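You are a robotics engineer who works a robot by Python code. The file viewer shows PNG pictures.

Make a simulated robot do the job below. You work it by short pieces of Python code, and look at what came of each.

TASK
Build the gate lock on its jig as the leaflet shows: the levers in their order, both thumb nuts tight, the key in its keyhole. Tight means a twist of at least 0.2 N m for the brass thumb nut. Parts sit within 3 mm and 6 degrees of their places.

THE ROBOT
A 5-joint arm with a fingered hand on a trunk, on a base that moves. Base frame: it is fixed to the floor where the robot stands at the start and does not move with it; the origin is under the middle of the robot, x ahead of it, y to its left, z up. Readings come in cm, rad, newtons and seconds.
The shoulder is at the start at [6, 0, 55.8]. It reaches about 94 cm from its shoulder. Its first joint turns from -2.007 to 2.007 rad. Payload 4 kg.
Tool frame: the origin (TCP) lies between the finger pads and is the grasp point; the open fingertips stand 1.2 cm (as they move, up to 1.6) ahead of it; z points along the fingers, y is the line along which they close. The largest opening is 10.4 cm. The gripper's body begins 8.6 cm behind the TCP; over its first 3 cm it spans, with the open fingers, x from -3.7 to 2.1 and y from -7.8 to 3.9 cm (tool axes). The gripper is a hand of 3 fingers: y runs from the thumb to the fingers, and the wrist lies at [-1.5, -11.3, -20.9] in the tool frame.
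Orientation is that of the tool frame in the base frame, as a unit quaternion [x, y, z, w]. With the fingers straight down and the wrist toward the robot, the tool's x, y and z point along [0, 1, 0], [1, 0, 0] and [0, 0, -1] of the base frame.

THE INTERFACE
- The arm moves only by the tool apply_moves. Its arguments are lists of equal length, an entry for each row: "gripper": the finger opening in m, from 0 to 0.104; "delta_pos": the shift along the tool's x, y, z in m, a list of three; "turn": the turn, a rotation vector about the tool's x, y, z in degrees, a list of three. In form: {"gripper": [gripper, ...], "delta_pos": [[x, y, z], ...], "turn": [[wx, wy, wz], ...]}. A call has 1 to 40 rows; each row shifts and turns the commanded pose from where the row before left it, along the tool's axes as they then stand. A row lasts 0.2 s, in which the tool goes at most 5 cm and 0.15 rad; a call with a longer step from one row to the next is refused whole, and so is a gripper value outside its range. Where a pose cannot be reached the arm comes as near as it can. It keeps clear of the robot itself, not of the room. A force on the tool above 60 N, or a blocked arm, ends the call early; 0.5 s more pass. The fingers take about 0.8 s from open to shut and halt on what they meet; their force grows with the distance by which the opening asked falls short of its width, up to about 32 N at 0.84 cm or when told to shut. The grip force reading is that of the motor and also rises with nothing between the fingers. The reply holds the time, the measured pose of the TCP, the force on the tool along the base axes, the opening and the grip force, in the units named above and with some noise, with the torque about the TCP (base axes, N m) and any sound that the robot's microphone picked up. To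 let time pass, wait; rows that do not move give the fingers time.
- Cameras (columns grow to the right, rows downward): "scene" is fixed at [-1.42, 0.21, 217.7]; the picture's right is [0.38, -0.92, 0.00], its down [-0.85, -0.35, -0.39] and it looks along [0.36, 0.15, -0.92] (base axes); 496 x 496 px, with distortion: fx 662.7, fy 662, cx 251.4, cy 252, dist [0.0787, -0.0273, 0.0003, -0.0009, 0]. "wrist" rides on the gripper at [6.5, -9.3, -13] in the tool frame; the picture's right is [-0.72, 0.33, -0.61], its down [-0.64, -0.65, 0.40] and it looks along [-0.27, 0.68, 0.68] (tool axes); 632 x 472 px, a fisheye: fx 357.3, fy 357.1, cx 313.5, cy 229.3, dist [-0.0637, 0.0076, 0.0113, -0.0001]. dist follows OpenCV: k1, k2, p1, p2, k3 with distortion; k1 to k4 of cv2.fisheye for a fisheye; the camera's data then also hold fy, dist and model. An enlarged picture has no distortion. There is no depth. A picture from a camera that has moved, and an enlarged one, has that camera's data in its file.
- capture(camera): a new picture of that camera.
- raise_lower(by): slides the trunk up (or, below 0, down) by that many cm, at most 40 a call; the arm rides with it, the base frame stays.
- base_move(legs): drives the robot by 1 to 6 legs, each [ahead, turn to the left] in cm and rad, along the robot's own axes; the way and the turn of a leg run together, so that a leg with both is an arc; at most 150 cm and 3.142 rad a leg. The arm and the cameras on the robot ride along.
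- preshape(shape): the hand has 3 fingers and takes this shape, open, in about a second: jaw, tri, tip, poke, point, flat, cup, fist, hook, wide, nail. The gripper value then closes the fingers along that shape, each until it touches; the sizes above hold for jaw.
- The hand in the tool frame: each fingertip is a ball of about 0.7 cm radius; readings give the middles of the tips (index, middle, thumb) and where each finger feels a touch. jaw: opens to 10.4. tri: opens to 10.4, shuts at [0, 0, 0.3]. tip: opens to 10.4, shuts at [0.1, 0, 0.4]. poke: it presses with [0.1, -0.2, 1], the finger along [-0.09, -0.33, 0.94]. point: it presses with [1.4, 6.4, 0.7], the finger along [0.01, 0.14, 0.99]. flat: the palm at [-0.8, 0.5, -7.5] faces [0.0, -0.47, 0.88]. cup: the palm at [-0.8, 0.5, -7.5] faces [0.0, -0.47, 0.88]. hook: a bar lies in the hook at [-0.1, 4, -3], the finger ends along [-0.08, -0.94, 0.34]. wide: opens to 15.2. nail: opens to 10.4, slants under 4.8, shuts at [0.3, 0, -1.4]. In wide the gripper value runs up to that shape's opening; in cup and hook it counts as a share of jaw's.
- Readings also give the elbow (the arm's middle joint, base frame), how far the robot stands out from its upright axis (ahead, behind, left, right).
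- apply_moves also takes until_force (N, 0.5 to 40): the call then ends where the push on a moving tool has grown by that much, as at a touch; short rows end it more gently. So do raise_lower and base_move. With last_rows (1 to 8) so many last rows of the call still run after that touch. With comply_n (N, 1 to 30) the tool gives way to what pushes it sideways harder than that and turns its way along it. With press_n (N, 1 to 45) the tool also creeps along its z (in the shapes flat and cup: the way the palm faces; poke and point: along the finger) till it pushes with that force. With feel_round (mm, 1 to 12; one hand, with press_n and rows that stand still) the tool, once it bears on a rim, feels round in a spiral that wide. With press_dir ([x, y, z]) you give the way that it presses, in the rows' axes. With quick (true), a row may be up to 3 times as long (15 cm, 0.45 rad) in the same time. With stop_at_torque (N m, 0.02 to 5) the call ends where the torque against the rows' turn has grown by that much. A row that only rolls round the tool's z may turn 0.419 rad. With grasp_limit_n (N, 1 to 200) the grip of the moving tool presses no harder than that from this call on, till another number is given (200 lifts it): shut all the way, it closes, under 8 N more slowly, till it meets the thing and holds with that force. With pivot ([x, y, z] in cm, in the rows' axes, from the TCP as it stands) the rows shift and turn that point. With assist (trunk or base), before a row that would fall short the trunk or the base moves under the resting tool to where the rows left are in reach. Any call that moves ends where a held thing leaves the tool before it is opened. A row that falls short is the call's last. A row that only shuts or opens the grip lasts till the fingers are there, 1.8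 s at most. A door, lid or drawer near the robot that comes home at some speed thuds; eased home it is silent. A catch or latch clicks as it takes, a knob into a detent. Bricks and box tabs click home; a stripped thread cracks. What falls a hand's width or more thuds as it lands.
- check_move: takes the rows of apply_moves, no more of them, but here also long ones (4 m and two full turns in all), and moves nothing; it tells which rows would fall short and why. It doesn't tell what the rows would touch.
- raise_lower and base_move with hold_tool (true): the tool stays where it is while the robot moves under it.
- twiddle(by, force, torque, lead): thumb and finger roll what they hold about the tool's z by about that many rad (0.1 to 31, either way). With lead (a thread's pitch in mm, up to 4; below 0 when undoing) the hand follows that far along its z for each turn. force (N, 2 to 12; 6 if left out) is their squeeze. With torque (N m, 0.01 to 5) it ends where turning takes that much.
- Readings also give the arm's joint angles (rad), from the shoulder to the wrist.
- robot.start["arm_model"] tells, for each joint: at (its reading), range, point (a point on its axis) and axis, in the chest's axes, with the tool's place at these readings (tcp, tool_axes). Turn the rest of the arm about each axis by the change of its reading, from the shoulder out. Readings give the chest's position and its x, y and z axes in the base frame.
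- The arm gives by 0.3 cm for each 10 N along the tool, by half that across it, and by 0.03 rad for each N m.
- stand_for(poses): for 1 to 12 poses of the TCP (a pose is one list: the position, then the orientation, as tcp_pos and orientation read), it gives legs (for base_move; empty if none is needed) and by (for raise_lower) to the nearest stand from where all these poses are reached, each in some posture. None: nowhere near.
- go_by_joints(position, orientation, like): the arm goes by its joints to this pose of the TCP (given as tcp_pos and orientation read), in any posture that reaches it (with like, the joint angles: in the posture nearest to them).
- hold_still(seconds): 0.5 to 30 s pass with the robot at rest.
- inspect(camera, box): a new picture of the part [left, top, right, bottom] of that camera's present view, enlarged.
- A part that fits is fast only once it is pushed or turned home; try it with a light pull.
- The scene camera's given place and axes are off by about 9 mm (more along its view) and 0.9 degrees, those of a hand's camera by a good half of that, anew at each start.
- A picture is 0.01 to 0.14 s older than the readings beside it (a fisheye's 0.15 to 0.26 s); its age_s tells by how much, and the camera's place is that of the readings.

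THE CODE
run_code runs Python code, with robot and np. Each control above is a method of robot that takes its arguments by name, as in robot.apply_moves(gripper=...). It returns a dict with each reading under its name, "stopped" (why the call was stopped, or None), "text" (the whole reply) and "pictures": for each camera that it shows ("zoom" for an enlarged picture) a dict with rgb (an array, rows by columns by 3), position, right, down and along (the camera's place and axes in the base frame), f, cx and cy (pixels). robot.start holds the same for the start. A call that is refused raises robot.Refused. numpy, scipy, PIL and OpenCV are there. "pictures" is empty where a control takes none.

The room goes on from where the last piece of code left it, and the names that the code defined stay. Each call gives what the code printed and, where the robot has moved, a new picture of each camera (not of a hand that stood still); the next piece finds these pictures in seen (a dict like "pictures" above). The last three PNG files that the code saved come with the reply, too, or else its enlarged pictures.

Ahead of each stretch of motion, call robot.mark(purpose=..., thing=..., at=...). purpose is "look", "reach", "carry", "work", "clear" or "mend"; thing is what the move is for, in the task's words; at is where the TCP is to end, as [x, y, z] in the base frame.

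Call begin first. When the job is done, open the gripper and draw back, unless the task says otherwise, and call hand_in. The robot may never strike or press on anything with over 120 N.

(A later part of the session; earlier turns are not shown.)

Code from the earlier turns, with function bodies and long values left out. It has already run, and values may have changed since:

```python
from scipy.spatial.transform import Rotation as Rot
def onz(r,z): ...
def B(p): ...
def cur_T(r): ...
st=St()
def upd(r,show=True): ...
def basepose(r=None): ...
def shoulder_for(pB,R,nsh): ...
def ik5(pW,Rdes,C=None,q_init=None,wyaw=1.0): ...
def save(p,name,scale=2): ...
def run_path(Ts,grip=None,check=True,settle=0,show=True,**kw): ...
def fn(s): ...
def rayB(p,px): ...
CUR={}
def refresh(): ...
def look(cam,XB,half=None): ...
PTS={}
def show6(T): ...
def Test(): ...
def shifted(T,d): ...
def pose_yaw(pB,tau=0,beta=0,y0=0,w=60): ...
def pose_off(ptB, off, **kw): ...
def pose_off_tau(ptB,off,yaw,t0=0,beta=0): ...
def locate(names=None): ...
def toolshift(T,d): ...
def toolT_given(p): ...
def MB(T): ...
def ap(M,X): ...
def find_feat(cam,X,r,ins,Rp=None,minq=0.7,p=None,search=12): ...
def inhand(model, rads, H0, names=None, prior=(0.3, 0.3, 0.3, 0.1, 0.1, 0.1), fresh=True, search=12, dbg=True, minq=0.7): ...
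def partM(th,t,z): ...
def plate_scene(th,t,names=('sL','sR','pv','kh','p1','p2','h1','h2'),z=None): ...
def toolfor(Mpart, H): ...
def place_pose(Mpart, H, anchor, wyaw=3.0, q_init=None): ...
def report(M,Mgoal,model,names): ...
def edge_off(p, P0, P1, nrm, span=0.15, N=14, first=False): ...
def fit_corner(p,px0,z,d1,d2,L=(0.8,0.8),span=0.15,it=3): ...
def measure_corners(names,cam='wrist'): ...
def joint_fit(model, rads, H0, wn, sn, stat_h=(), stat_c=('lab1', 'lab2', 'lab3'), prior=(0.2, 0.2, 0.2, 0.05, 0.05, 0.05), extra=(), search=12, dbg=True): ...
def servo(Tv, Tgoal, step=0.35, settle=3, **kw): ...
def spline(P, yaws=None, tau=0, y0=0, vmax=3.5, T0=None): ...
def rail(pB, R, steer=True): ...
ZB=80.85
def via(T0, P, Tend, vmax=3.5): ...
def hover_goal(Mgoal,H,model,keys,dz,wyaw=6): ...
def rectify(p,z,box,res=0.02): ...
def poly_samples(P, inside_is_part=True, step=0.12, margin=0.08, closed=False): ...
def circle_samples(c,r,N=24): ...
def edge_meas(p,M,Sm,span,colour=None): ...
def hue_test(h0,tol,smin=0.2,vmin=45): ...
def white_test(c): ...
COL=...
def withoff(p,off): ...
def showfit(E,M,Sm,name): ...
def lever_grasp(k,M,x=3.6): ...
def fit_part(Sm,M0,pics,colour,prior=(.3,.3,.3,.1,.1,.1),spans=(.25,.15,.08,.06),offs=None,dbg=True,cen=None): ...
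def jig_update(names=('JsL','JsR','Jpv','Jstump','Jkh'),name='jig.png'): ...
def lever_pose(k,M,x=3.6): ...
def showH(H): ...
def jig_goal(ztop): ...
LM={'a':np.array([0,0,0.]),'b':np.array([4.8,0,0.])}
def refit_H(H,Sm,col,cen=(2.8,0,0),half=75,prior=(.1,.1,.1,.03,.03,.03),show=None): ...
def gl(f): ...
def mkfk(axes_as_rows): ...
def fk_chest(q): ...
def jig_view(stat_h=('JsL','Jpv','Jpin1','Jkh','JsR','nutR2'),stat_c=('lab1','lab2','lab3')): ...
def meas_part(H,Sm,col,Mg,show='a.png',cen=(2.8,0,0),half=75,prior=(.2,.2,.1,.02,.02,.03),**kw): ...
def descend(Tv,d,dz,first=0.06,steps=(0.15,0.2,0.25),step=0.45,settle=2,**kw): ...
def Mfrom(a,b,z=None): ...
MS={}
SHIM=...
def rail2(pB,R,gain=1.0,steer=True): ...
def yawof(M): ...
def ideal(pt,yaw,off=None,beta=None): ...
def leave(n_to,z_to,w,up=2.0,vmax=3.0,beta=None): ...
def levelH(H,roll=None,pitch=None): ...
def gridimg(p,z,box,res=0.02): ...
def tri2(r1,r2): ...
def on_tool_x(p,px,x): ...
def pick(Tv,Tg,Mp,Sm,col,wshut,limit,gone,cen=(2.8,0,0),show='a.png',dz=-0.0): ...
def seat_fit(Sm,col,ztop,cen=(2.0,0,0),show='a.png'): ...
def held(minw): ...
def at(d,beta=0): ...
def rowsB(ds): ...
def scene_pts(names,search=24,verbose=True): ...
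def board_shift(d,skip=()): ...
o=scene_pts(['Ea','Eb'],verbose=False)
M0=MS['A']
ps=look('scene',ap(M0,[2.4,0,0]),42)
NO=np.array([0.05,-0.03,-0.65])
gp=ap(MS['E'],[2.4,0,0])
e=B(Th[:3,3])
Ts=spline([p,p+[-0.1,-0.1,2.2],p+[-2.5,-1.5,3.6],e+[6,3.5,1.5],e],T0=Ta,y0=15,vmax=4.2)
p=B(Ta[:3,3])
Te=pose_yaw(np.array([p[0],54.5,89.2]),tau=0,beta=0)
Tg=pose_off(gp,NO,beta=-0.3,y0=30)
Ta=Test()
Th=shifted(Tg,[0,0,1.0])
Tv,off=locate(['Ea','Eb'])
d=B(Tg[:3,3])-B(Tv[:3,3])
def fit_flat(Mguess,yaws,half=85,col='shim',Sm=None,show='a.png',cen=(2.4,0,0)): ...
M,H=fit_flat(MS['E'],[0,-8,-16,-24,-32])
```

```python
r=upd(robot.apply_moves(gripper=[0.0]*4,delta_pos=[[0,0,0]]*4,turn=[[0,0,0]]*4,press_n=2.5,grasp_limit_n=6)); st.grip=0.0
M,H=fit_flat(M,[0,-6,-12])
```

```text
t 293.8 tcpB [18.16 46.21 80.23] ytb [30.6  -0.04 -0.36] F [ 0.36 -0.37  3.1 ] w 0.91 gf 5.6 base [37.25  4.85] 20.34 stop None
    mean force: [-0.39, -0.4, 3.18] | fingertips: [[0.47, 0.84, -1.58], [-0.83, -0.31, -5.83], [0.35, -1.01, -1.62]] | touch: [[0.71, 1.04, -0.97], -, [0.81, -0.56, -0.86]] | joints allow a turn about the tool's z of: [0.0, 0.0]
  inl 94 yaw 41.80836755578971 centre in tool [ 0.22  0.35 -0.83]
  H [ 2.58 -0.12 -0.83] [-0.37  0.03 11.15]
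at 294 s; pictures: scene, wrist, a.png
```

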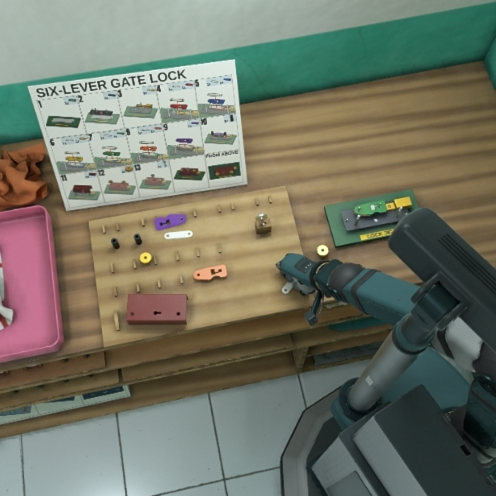

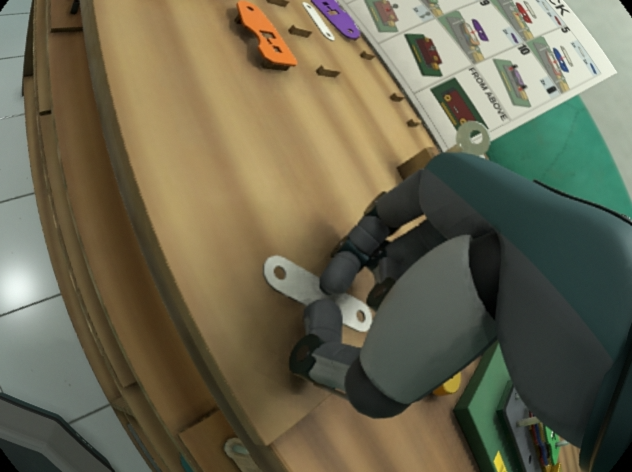

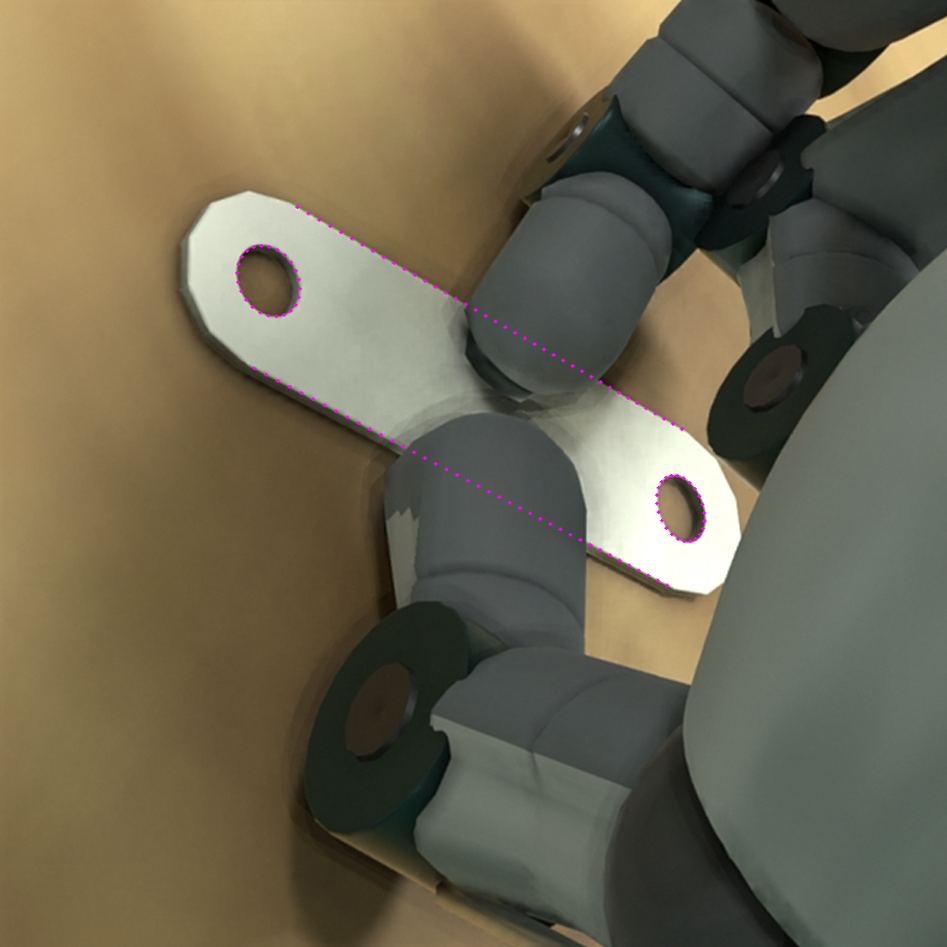

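```python
robot.mark(purpose='mend',thing='shim',at=st.r['tcp_pos'])
Z3=[0,0,0]
r=upd(robot.apply_moves(gripper=[0.004,0.02,0.028,0.028,0.028],delta_pos=[[0,0,-0.003],[0,0,0],[-0.009,0.002,0],[-0.009,0.002,0.001],[0,0,0.0015]],turn=[Z3]*5))
r=upd(robot.apply_moves(gripper=[0.028]*5,delta_pos=[Z3,[0,-0.004,0],[0,-0.004,0],[0,-0.004,0],Z3],turn=[Z3]*5,press_n=2)); st.grip=0.028
M,H=fit_flat(M,[0,-6,-12,-18])
```

```text
t 295.6 tcpB [19.09 47.4  80.32] ytb [29.91 -0.93 -0.56] F [-0.54  0.98  4.3 ] w 3.12 gf 0.0 base [37.25  4.85] 20.34 stop None
    fingertips: [[0.2, 2.23, -1.32], [-0.96, -0.4, -4.69], [0.14, -2.22, -1.56]] | touch: [[0.56, 1.86, -0.7], -, -] | joints allow a turn about the tool's z of: [0.0, 0.0]
t 296.1 tcpB [19.13 47.39 80.28] ytb [29.8  -1.04 -0.59] F [-0.03  0.14  4.  ] w 2.84 gf 0.1 base [37.26  4.86] 20.34 stop None
    fingertips: [[0.23, 2.1, -1.41], [-0.96, -0.4, -4.69], [0.14, -2.22, -1.56]] | touch: [[0.52, 1.78, -0.7], -, -] | out of reach, approached as far as the arm can: row 1 (row 1: the arm can't take that pose from this posture; short by 0.0 cm and 0.0 rad) | joints allow a turn about the tool's z of: [0.0, 0.0]
Traceback (most recent call last):
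  File "code137", line 6, in <module>
    M,H=fit_flat(M,[0,-6,-12,-18])
        ~~~~~~~~^^^^^^^^^^^^^^^^^^
  File "code135", line 12, in fit_flat
    _,M,E=best; showfit(E,M,Sm,show); H=np.linalg.inv(MB(toolT_given(CUR['wrist'])))@M; print('  inl',best[0],'yaw',yawof(M),'centre in tool',ap(H,cen)); showH(H); return M,H
    ^^^^^
TypeError: cannot unpack non-iterable NoneType object
at 296 s; pictures: scene, wrist, 1586_zoom.png
```

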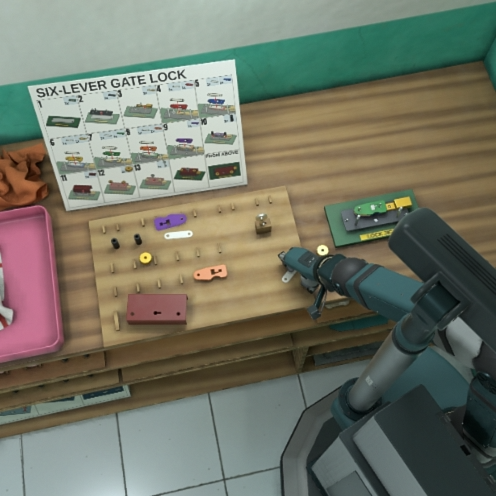

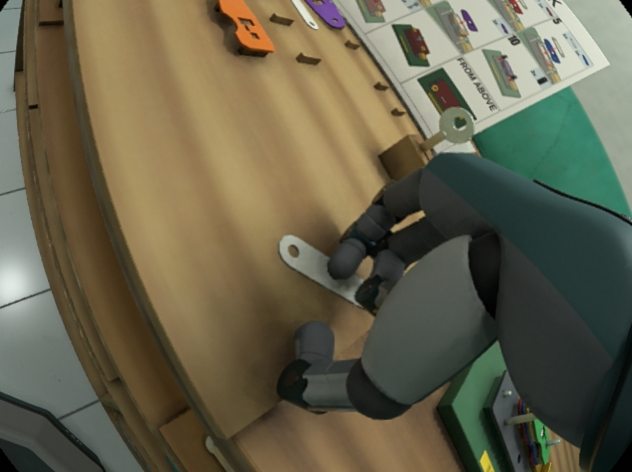

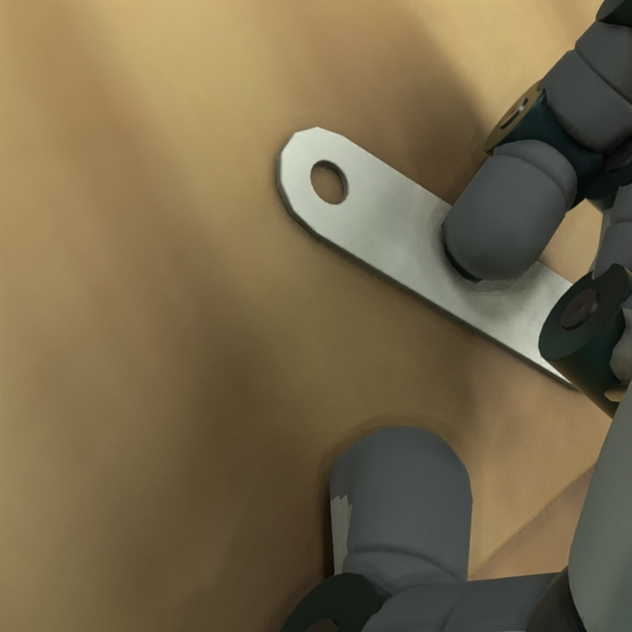

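```python
Mt=MB(Test()); Hg=H.copy(); Hg[:3,3]=[2.4,1.6,-0.8]; Hg=levelH(Hg); Mx=Mt@Hg
Mx=Mfrom(ap(Mx,[0,0,0]),ap(Mx,[4.8,0,0]),z=80.99)
M,H=fit_flat(Mx,[0,-6,-12,-18])
print(ap(M,[2.4,0,0]), show6(Test()))
o=scene_pts(['slv1','slv2'])
```

```text
inl 80 yaw 40.78531074580849 centre in tool [ 0.11  1.79 -0.73]
  H [ 2.47  1.34 -0.78] [-0.37  1.14 10.76]
[18.25 48.86 80.99] [19.2  47.36 80.28 29.94 -0.98 -0.56]
   slv1 (array([-18.9 ,  62.6 ,  84.08]), array([0.02, 0.01]))
   slv2 (array([-13.89,  62.61,  84.07]), array([0.02, 0.01]))
at 296 s; pictures: a.png
```

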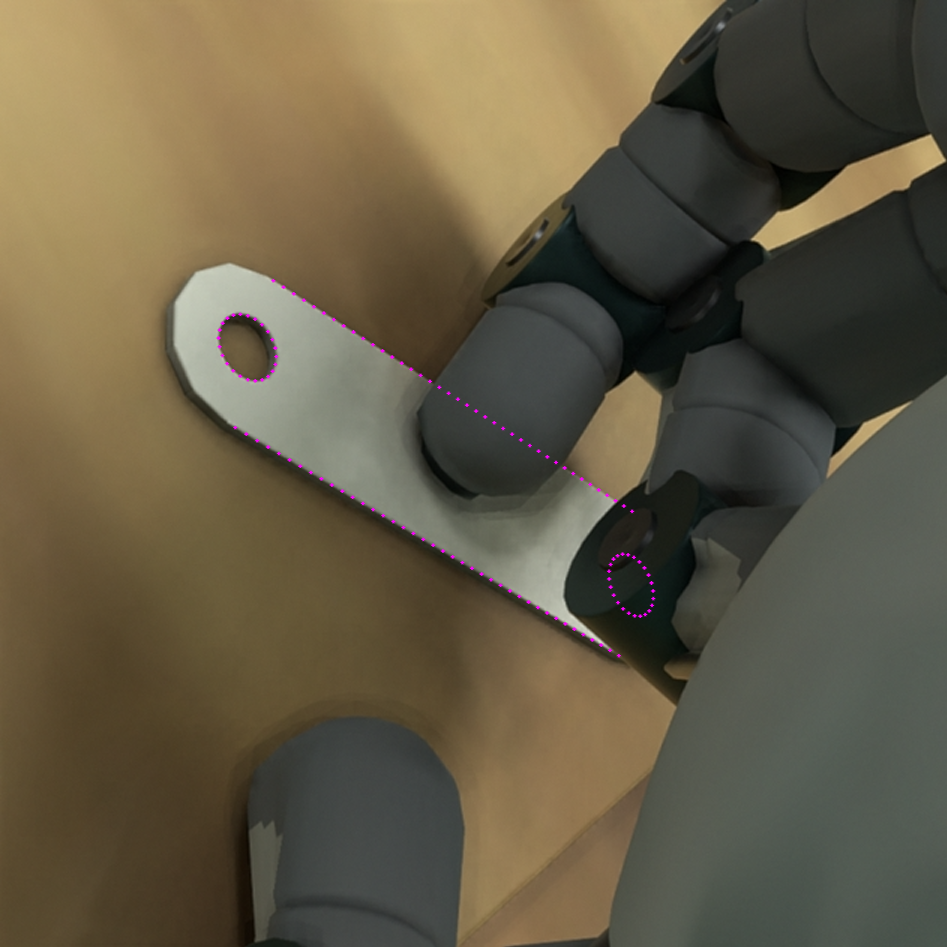

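```python
Ta=Test(); Rb=MB(Ta)[:3,:3]; ex=np.r_[Rb[:2,0],0]; ey=np.r_[Rb[:2,1],0]; p0=B(Ta[:3,3])
def Tat(x,y,z,tau=1.5,beta=0.3): return pose_yaw(p0+x*ex+y*ey+[0,0,z],tau=tau,beta=beta,y0=28)
r=run_path([Ta,Tat(0,0,0.5,0,-0.2),Tat(-0.3,0.3,0.75,0.7),Tat(-1.2,1.2,0.7),Tat(-1.7,1.6,0.45),Tat(-1.7,1.6,0.08)],check=False)
r=run_path([Tat(-1.7,1.6,0),Tat(-1.7,1.6,0),Tat(-1.7,1.6,0),Tat(-1.7,1.2,0),Tat(-1.7,0.8,0),Tat(-1.7,0.4,0)],check=False,settle=1,press_n=2)
M,H=fit_flat(M,[0,-6,-12,-18]); print(ap(M,[2.4,0,0]), show6(Test()))
```

```text
t 297.8 tcpB [19.7  49.51 80.35] ytb [24.47  1.56  0.79] F [-0.3   0.09  0.5 ] w 2.85 gf 0.1 base [37.25  4.87] 20.34 stop None
    fingertips: [[0.23, 2.1, -1.41], [-0.96, -0.4, -4.69], [0.14, -2.22, -1.56]] | touch: [[0.62, 1.72, -0.71], -, -] | joints allow a turn about the tool's z of: [0.0, 0.0]
t 298.1 tcpB [19.72 49.52 80.39] ytb [24.47  1.56  0.79] F [-0.13  0.7   2.  ] w 2.79 gf 0.1 base [37.25  4.87] 20.34 stop None
    fingertips: [[0.23, 2.1, -1.41], [-0.96, -0.4, -4.69], [0.14, -2.22, -1.56]] | touch: [[0.58, 1.7, -0.59], -, -] | out of reach, approached as far as the arm can: row 1 (row 1: the arm can't take that pose from this posture; short by 0.0 cm and 0.0 rad) | joints allow a turn about the tool's z of: [0.0, 0.0]
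  inl 122 yaw 40.624786977267625 centre in tool [ 1.62  0.06 -0.75]
  H [ 3.92 -0.6  -0.68] [ 0.28 -1.56 16.13]
[18.22 48.87 81.  ] [19.73 49.49 80.29 24.49  1.52  0.72]
at 298 s; pictures: scene, wrist, a.png
```

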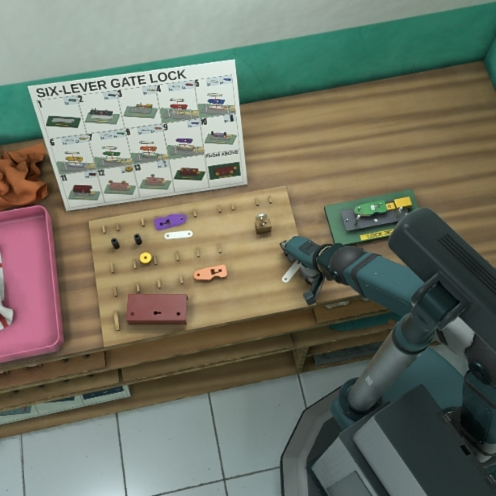

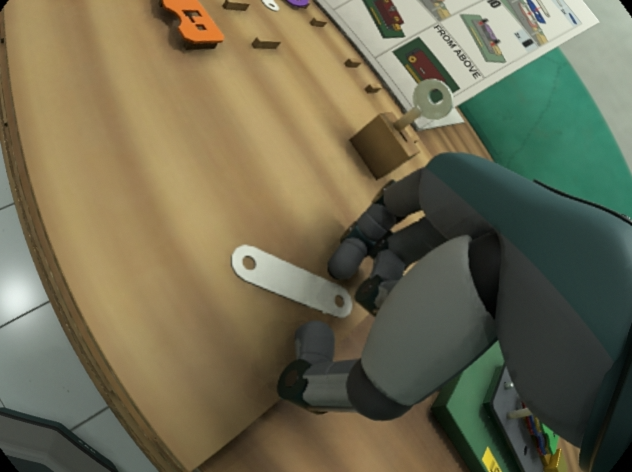

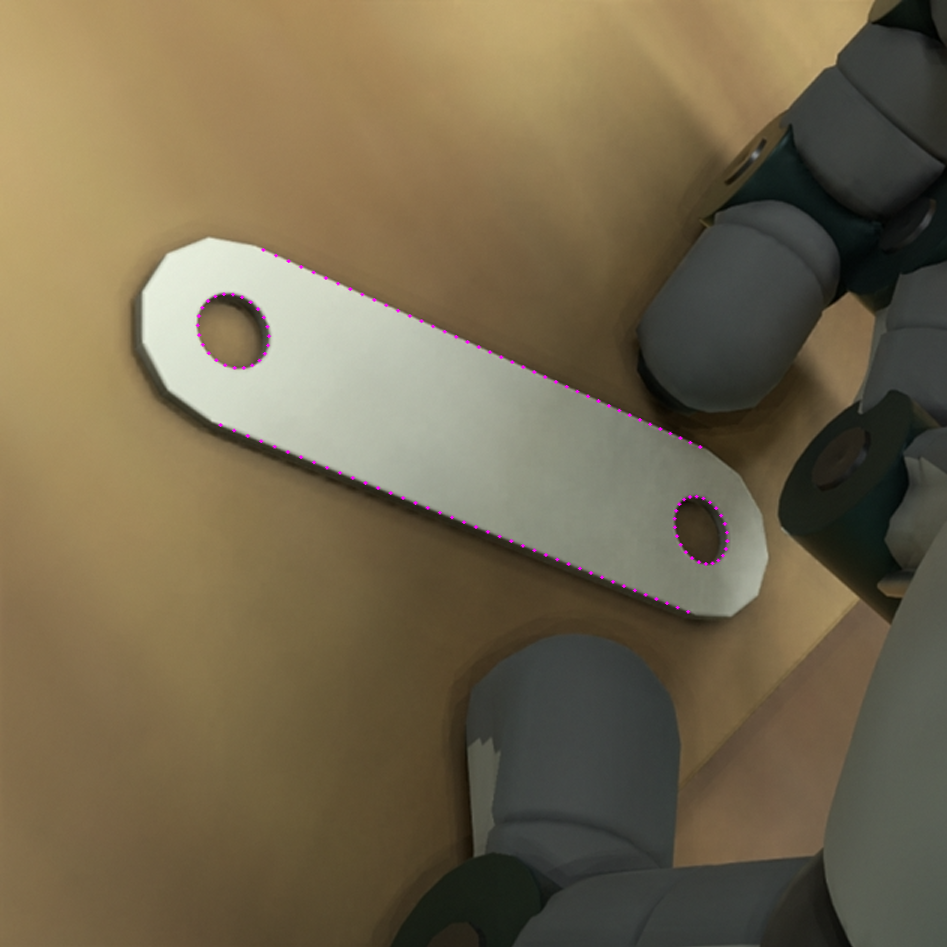

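```python
import re,json
def cmd_pose():
    def tips(d):
        t=robot.check_move(gripper=[st.grip],delta_pos=[d],turn=[[0,0,0]])['text']
        return np.array(json.loads(re.search(r'\(base frame\): (\[\[.*?\]\])',t).group(1))).mean(0)
    o=tips([0,0,0]); A=np.array([(tips((1.5*e).tolist())-tips((-1.5*e).tolist()))/300 for e in np.eye(3)]).T
    U,S,Vt=np.linalg.svd(A); T=np.eye(4); T[:3,:3]=U@Vt; T[:3,3]=o-T[:3,:3]@np.mean(st.r['fingertips'],axis=0); return T,S
Tc,S=cmd_pose(); print(show6(Tc),S,show6(Test()),show6(cur_T(st.r)))
q,Tf=ik5(Tc[:3,3],Tc[:3,:3]); print(show6(Tf))
```

```text
[19.7  49.44 80.16 25.03  2.43  0.63] [1. 1. 1.] [19.73 49.49 80.29 24.49  1.52  0.72] [19.72 49.52 80.39 24.47  1.56  0.79]
[19.7  49.44 80.16 24.47  1.61  0.6 ]
at 298 s; pictures: scene, wrist
```

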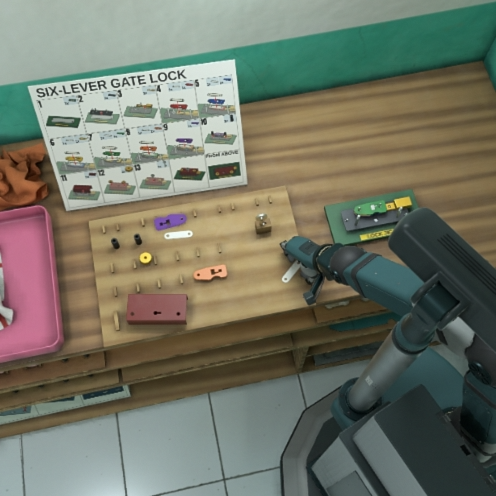

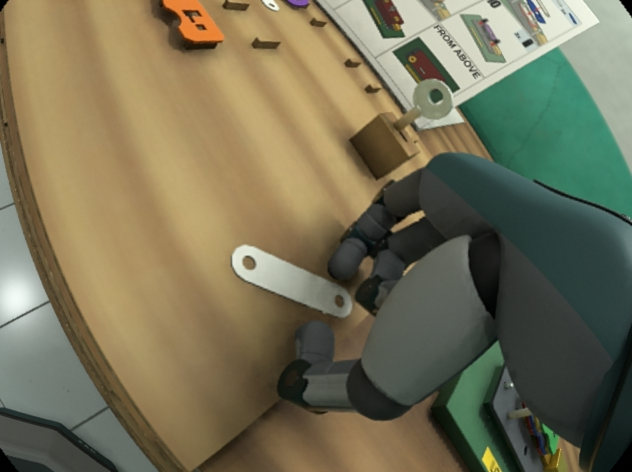

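```python
_run_path0=run_path
def run_path(Ts,**kw):
    Tc,S=cmd_pose(); T=Ts[0].copy(); ang=np.degrees(Rot.from_matrix(T[:3,:3].T@Tc[:3,:3]).magnitude())
    if ang<3 and np.abs(S-1).max()<0.01: T[:3,:3]=Tc[:3,:3]
    else: print('  cmd pose differs',ang,S)
    return _run_path0([T]+list(Ts[1:]),**kw)
Ta=Test(); Rb=MB(Ta)[:3,:3]; ex=np.r_[Rb[:2,0],0]; ey=np.r_[Rb[:2,1],0]; p0=B(Ta[:3,3])
r=run_path([Ta,Tat(0,-0.3,0),Tat(0,-0.7,0),Tat(0,-1.08,0)],check=False,settle=1,press_n=2)
M,H=fit_flat(M,[0,-6,-12,-18]); print(ap(M,[2.4,0,0]), show6(Test()))
```

```text
t 298.5 tcpB [19.72 49.52 80.4 ] ytb [24.47  1.56  0.79] F [-0.79  0.79  0.6 ] w 2.77 gf 0.1 base [37.25  4.87] 20.34 stop None
    fingertips: [[0.23, 2.1, -1.41], [-0.96, -0.4, -4.69], [0.14, -2.22, -1.56]] | touch: [[0.6, 1.74, -0.62], -, -] | out of reach, approached as far as the arm can: row 1 (row 1: the arm can't take that pose from this posture; short by 0.3 cm and 0.017 rad) | joints allow a turn about the tool's z of: [0.0, 0.0]
  inl 127 yaw 40.69687730731764 centre in tool [ 1.63  0.04 -0.73]
  H [ 3.94 -0.63 -0.67] [ 0.26 -1.45 16.21]
[18.22 48.84 80.99] [19.73 49.49 80.33 24.48  1.53  0.61]
at 299 s; pictures: scene, wrist, a.png
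```

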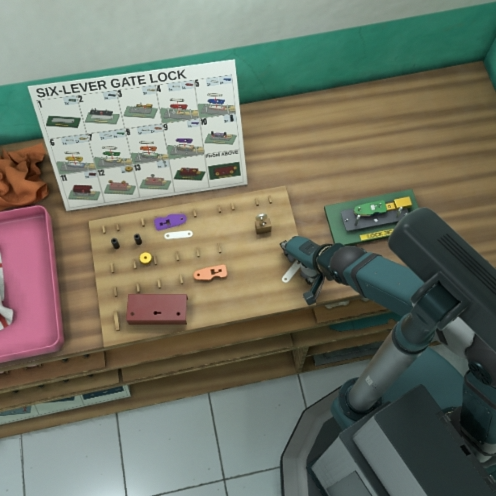

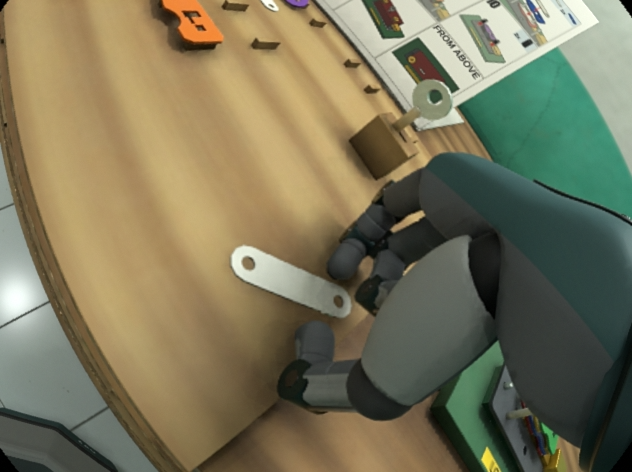

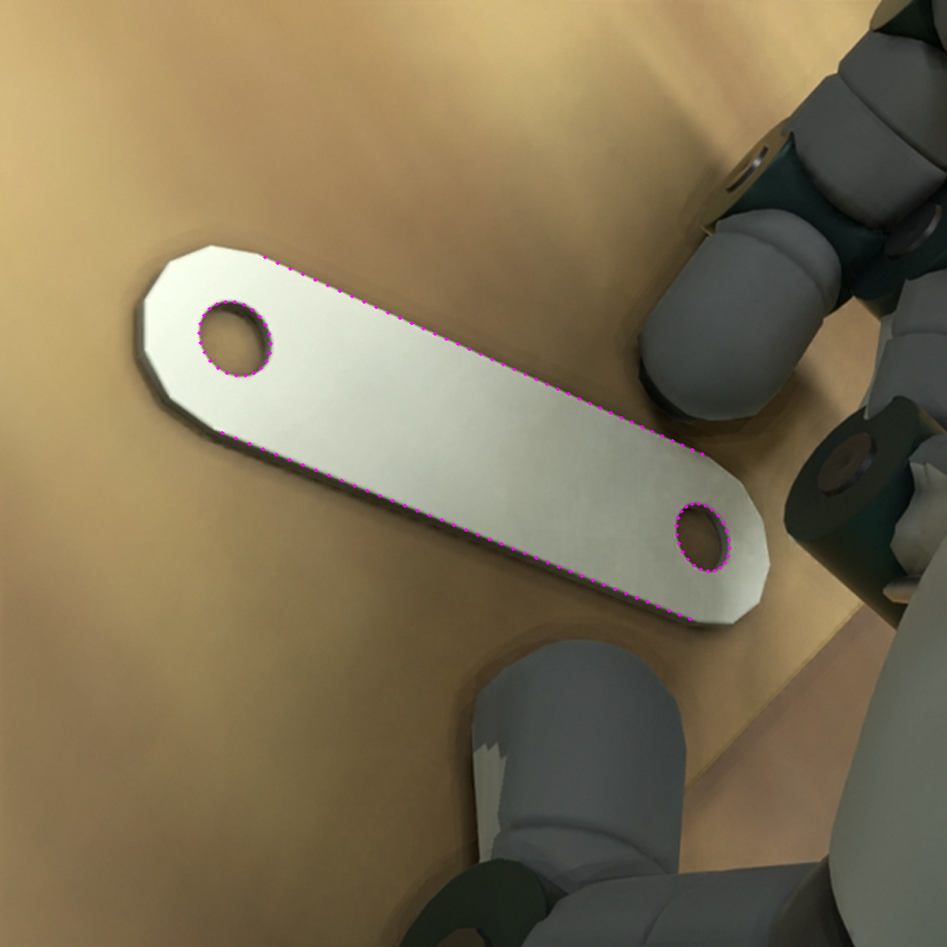

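```python
Ta=Test(); p0=B(Ta[:3,3])
r=run_path([Ta,Tat(0,-0.3,-0.02),Tat(0,-0.7,-0.04),Tat(0,-1.08,-0.04)],check=False,settle=1)
M,H=fit_flat(M,[0,-6,-12,-18]); print(ap(M,[2.4,0,0]), show6(Test()), show6(cmd_pose()[0]))
```

```text
t 299.4 tcpB [20.23 48.46 80.18] ytb [24.6   1.69  0.35] F [0.8  1.88 3.7 ] w 2.81 gf 0.1 base [37.26  4.85] 20.34 stop None
    fingertips: [[0.23, 2.1, -1.41], [-0.96, -0.4, -4.69], [0.14, -2.22, -1.56]] | touch: [[0.62, 1.86, -0.61], -, -] | joints allow a turn about the tool's z of: [0.0, 0.0]
  inl 30 yaw 44.93398136421046 centre in tool [ 1.66  0.91 -0.74]
  H [ 3.91  0.08 -0.68] [-0.06 -1.51 20.31]
[18.32 48.54 80.99] [20.21 48.43 80.22 24.6   1.54  0.31] [20.14 48.42 80.12 24.62  1.51  0.29]
at 299 s; pictures: scene, wrist, a.png
```

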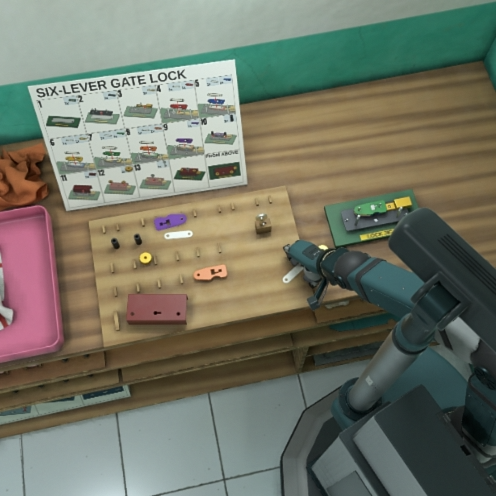

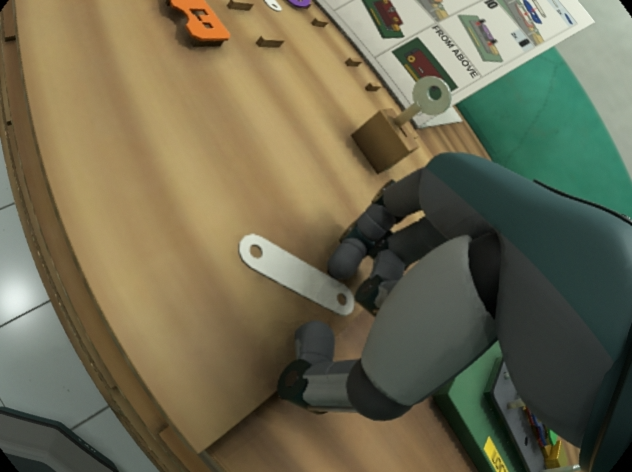

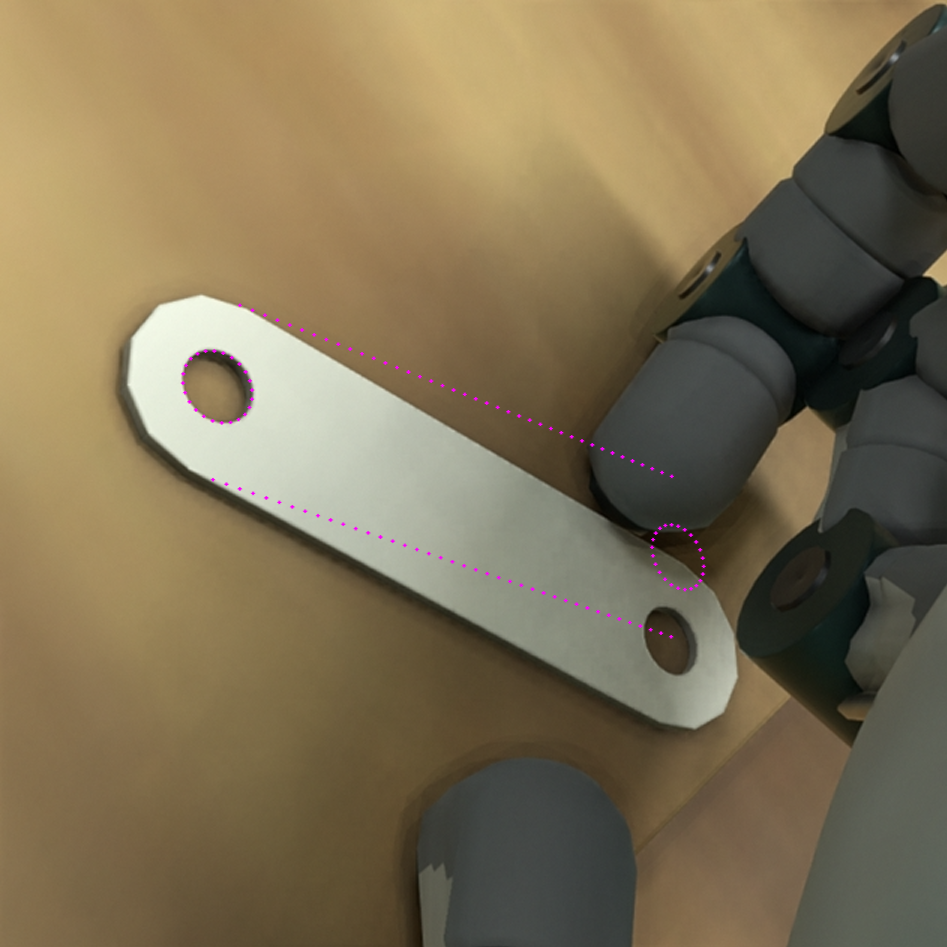

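```python
pw=look('wrist',ap(M,[2.4,0,0]),85); print(pw['rgb'].shape)
refresh(); pz=look('wrist',np.array([18.22,48.84,80.99]),85)
a=onz(rayB(pz,np.array([218,386])/1.5),80.99); b=onz(rayB(pz,np.array([670,640])/1.5),80.99); print(a,b,np.linalg.norm(a-b))
M,H=fit_flat(Mfrom(a,b),[0]); print(ap(M,[2.4,0,0]))
gp=ap(M,[2.4,0,0]); gp[2]=ZB
for tau in (0,1.5): print(show6(pose_off(gp,NO,tau=tau,beta=0.3,y0=28)))
```

```text
(632, 632, 3)
[16.62 46.85 80.99] [20.55 49.58 80.99] 4.779518083345387
  inl 118 yaw 34.83392700443671 centre in tool [ 1.56  0.51 -0.74]
  H [ 3.92  0.08 -0.68] [ 0.11 -1.47 10.2 ]
[18.58 48.22 80.99]
[18.61 48.27 80.2  28.61 -0.    0.3 ]
[18.6  48.26 80.2  26.45  1.5   0.3 ]
at 299 s; pictures: a.png
```

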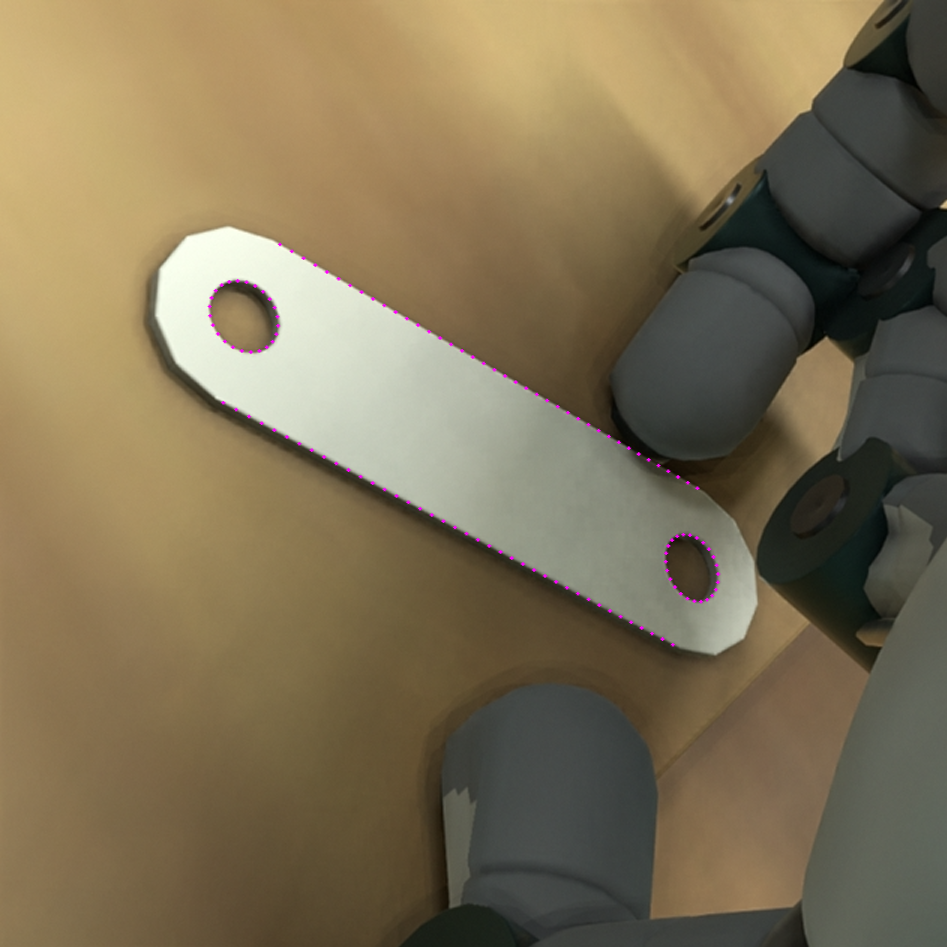

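```python
Ta=Test(); p0=B(Ta[:3,3])
r=run_path([Ta,Tat(-0.05,-0.45,0.03),Tat(-0.1,-0.9,0.03)],check=False,settle=1)
Mx=M.copy(); Mx[:3,3]+=-0.3*ey
M,H=fit_flat(Mx,[0,-4,-8]); print(ap(M,[2.4,0,0]), st.fitq)
gp=ap(M,[2.4,0,0]); gp[2]=ZB
if abs(yawof(M)-28)<4:
    Tv=toolT_given(CUR['wrist']); Tg=pose_off(gp,NO,tau=1.0,beta=0.2,y0=28); print(show6(Tg))
    pv=B(Tv[:3,3]); d=B(Tg[:3,3])-pv; Ta=Test(); p0=B(Ta[:3,3])
    def Td_(dd,z,tau=1.0): return pose_yaw(p0+np.r_[dd[:2],z],tau=tau,beta=0.2,y0=28)
    r=run_path([Ta,Td_(0.35*ey,0.15,1.4),Td_(0.5*d+0.25*ey,0.2,1.2),Td_(d,0.12),Td_(d,0.05)],check=False,grip=0.024,settle=1)
    M,H=fit_flat(M,[0])
```

```text
t 300.2 tcpB [20.6  47.74 80.29] ytb [24.46  1.47  0.29] F [-0.94  0.04  2.5 ] w 2.8 gf 0.0 base [37.25  4.87] 20.34 stop None
    fingertips: [[0.23, 2.1, -1.41], [-0.96, -0.4, -4.69], [0.14, -2.22, -1.56]] | touch: [[0.59, 1.8, -0.57], -, -] | joints allow a turn about the tool's z of: [0.0, 0.0]
  inl 114 yaw 25.496550552758478 centre in tool [ 1.63  0.76 -0.82]
  H [ 4.02  0.72 -0.78] [ 0.06 -1.13  0.92]
[18.9  47.76 80.97] (np.int64(112), np.float64(0.25540498468629935))
[18.92 47.8  80.2  27.1   1.    0.2 ]
t 301.4 tcpB [18.97 47.74 80.32] ytb [27.07  0.89  0.23] F [-0.56 -0.1   0.9 ] w 2.38 gf 0.0 base [37.25  4.87] 20.34 stop None
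    fingertips: [[0.2, 1.96, -1.26], [-0.96, -0.4, -4.69], [0.18, -1.97, -1.58]] | touch: [[0.56, 1.65, -0.62], -, -] | joints allow a turn about the tool's z of: [0.0, 0.0]
  inl 117 yaw 23.540165328987293 centre in tool [ 0.02  0.18 -0.73]
  H [ 2.41  0.33 -0.7 ] [ 0.32 -0.78 -3.72]
at 301 s; pictures: scene, wrist, a.png
```

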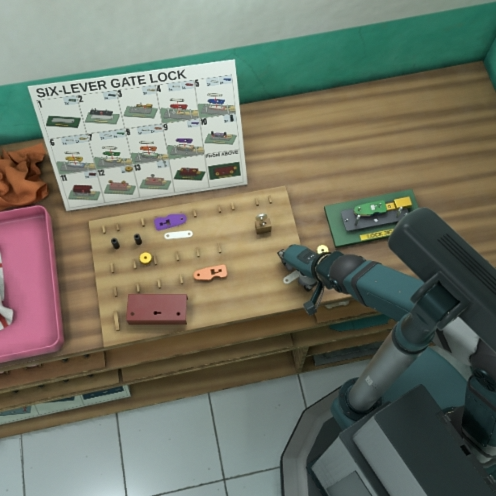

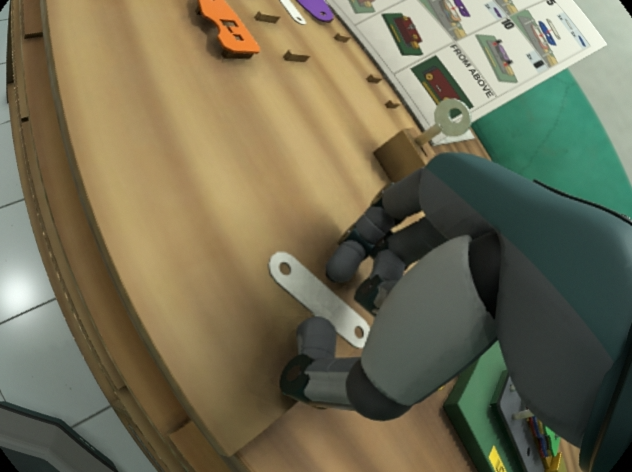

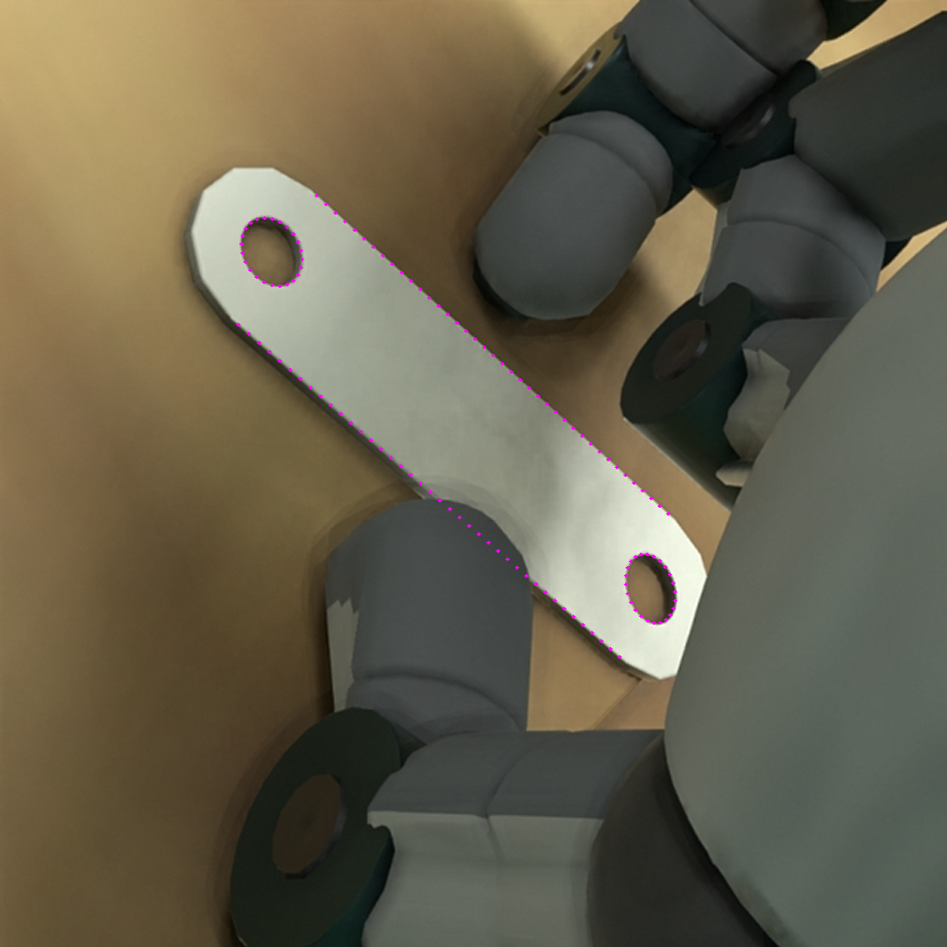

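```python
robot.mark(purpose='reach',thing='shim',at=st.r['tcp_pos'])
r=upd(robot.apply_moves(gripper=[0.024,0.02,0.017,0.017,0.017],delta_pos=[[0,0.001,0],Z3,Z3,Z3,Z3],turn=[[-0.6,0,0],Z3,Z3,Z3,Z3],press_n=4.5,grasp_limit_n=5)); st.grip=0.017
if sum(t is not None for t in r['touch'])==2:
    r=upd(robot.apply_moves(gripper=[0.0]*3,delta_pos=[Z3]*3,turn=[Z3]*3,press_n=3.5,grasp_limit_n=5)); st.grip=0.0
M,H=fit_flat(M,[0,4])
```

```text
t 303.5 tcpB [18.79 47.88 80.03] ytb [27.07  1.11 -0.66] F [1.01 0.76 4.6 ] w 1.5 gf 0.7 base [37.27  4.86] 20.34 stop None
    mean force: [0.35, 0.1, 4.15] | fingertips: [[0.29, 1.39, -1.49], [-0.87, -0.42, -5.18], [0.18, -1.39, -1.53]] | touch: [[0.46, 1.79, -0.9], -, [0.14, -1.22, -0.74]] | joints allow a turn about the tool's z of: [0.0, 0.0]
t 304.3 tcpB [18.76 47.89 80.07] ytb [27.07  1.09 -0.55] F [0.2  0.83 4.2 ] w 1.4 gf 5.3 base [37.26  4.86] 20.34 stop None
    mean force: [0.56, -0.39, 4.12] | fingertips: [[0.36, 1.45, -1.38], [-0.84, -0.42, -5.53], [0.18, -1.39, -1.53]] | touch: [[0.12, 1.19, -0.84], -, [-0.03, -0.92, -0.72]] | joints allow a turn about the tool's z of: [0.0, 0.0]
  inl 101 yaw 23.557529754715496 centre in tool [-0.02  0.05 -0.89]
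  H [ 2.38  0.2  -0.85] [-0.45 -1.03 -3.5 ]
at 304 s; pictures: scene, wrist, a.png
```

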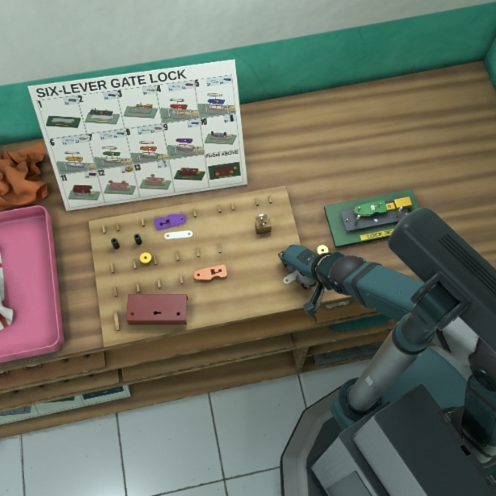

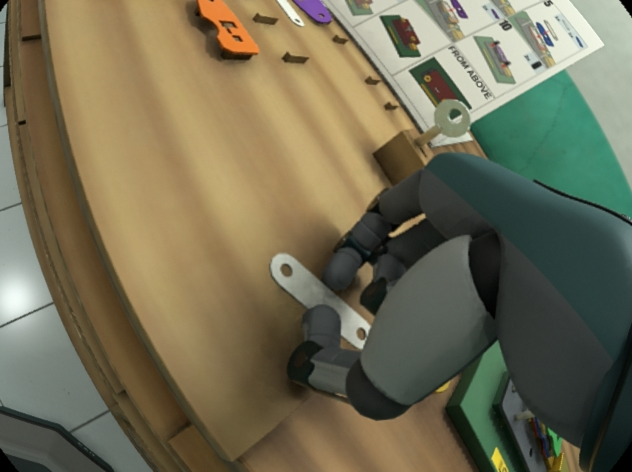

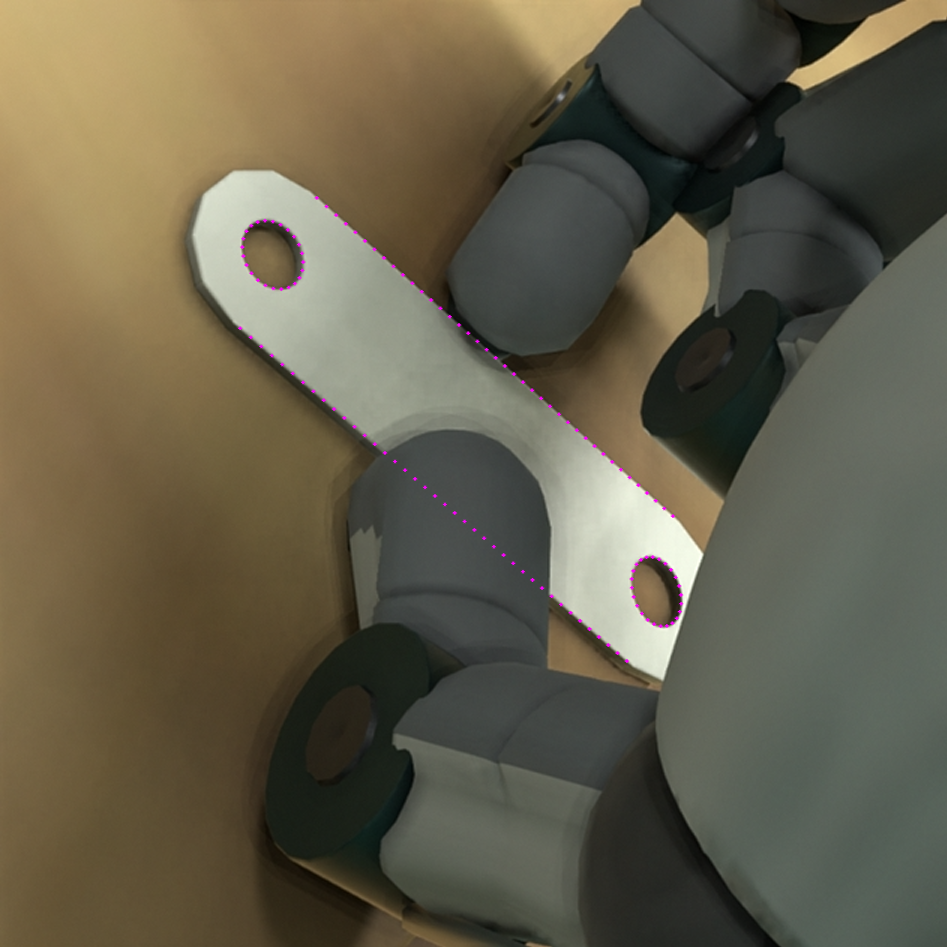

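```python
Mg=jig_goal(85.40+0.13); Td=toolfor(Mg,H)
robot.mark(purpose='carry',thing='shim',at=Td[:3,3].tolist())
Ta=Test(); p0=B(Ta[:3,3])
Ts=[Ta]+[pose_yaw(p0+d,tau=t,beta=-0.4,y0=28) for d,t in (([0,0,0.35],1),([0,0,1.0],0.9),([0,0.05,1.8],0.7),([0,0.3,3.2],0.4),([0,0.8,4.9],0.2),([0,1.4,6.4],0),([0,1.9,7.4],0),([0,2.1,7.8],0))]
r=run_path(Ts)
H=refit_H(H,SHIM,COL['shim'],cen=(2.2,0,0),half=80,prior=(.15,.15,.05,.04,.08,.08),show='b.png')
if st.fitq[0]>60:
    Td=toolfor(Mg,levelH(H,roll=0)); b=basepose(); want=shoulder_for(B(Td[:3,3]),Td[:3,:3],b[1])[0]-6; s=float(np.clip(want-b[0],-8,4)); print(want,s)
    r=upd(robot.base_move(legs=[[s if abs(s)>0.8 else 0.0,float(-b[2])]]))
    H=refit_H(H,SHIM,COL['shim'],cen=(2.2,0,0),half=80,prior=(.1,.1,.05,.03,.05,.05),show='b.png')
    Th=hover_goal(Mg,levelH(H,roll=0),LM,['a','b'],0.36); print(show6(Th))
```

```text
t 306.8 tcpB [18.91 49.88 87.67] ytb [27.32 -0.03 -0.36] F [-0.49  0.34 -0.5 ] w 1.33 gf 4.8 base [37.26  4.88] 20.34 stop None
    fingertips: [[0.36, 1.45, -1.38], [-0.99, -0.27, -5.64], [0.16, -1.47, -1.48]] | touch: [[-0.06, 0.75, -0.87], -, [-0.19, -0.79, -0.74]] | joints allow a turn about the tool's z of: [0.0, 0.0]
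  edges [100] of 128 inl 0.93 med 0.39 pos [16.75 49.04 88.5 ] rot [-0.08 -1.84 24.39]
  H [ 2.38  0.16 -0.8 ] [-0.28 -1.81 -2.99]
39.70379158705947 2.4471061642201875
t 308.4 tcpB [38.14 53.9  87.73] ytb [ 6.89  0.14 -0.31] F [0.39 0.22 0.6 ] w 1.33 gf 5.3 base [39.61  5.25] -0.15 stop None
    fingertips: [[0.35, 1.35, -1.36], [-0.99, -0.27, -5.64], [0.16, -1.47, -1.48]] | touch: [[-0.07, 0.79, -0.86], -, [-0.19, -0.8, -0.82]]
  edges [101] of 128 inl 0.91 med 0.26 pos [35.84 53.66 88.52] rot [ 0.52 -1.61  4.33]
  H [ 2.39  0.13 -0.82] [ 0.36 -1.67 -2.63]
[38.12 59.01 85.02  3.45  2.01 -0.06]
at 308 s; pictures: scene, wrist, b.png
```

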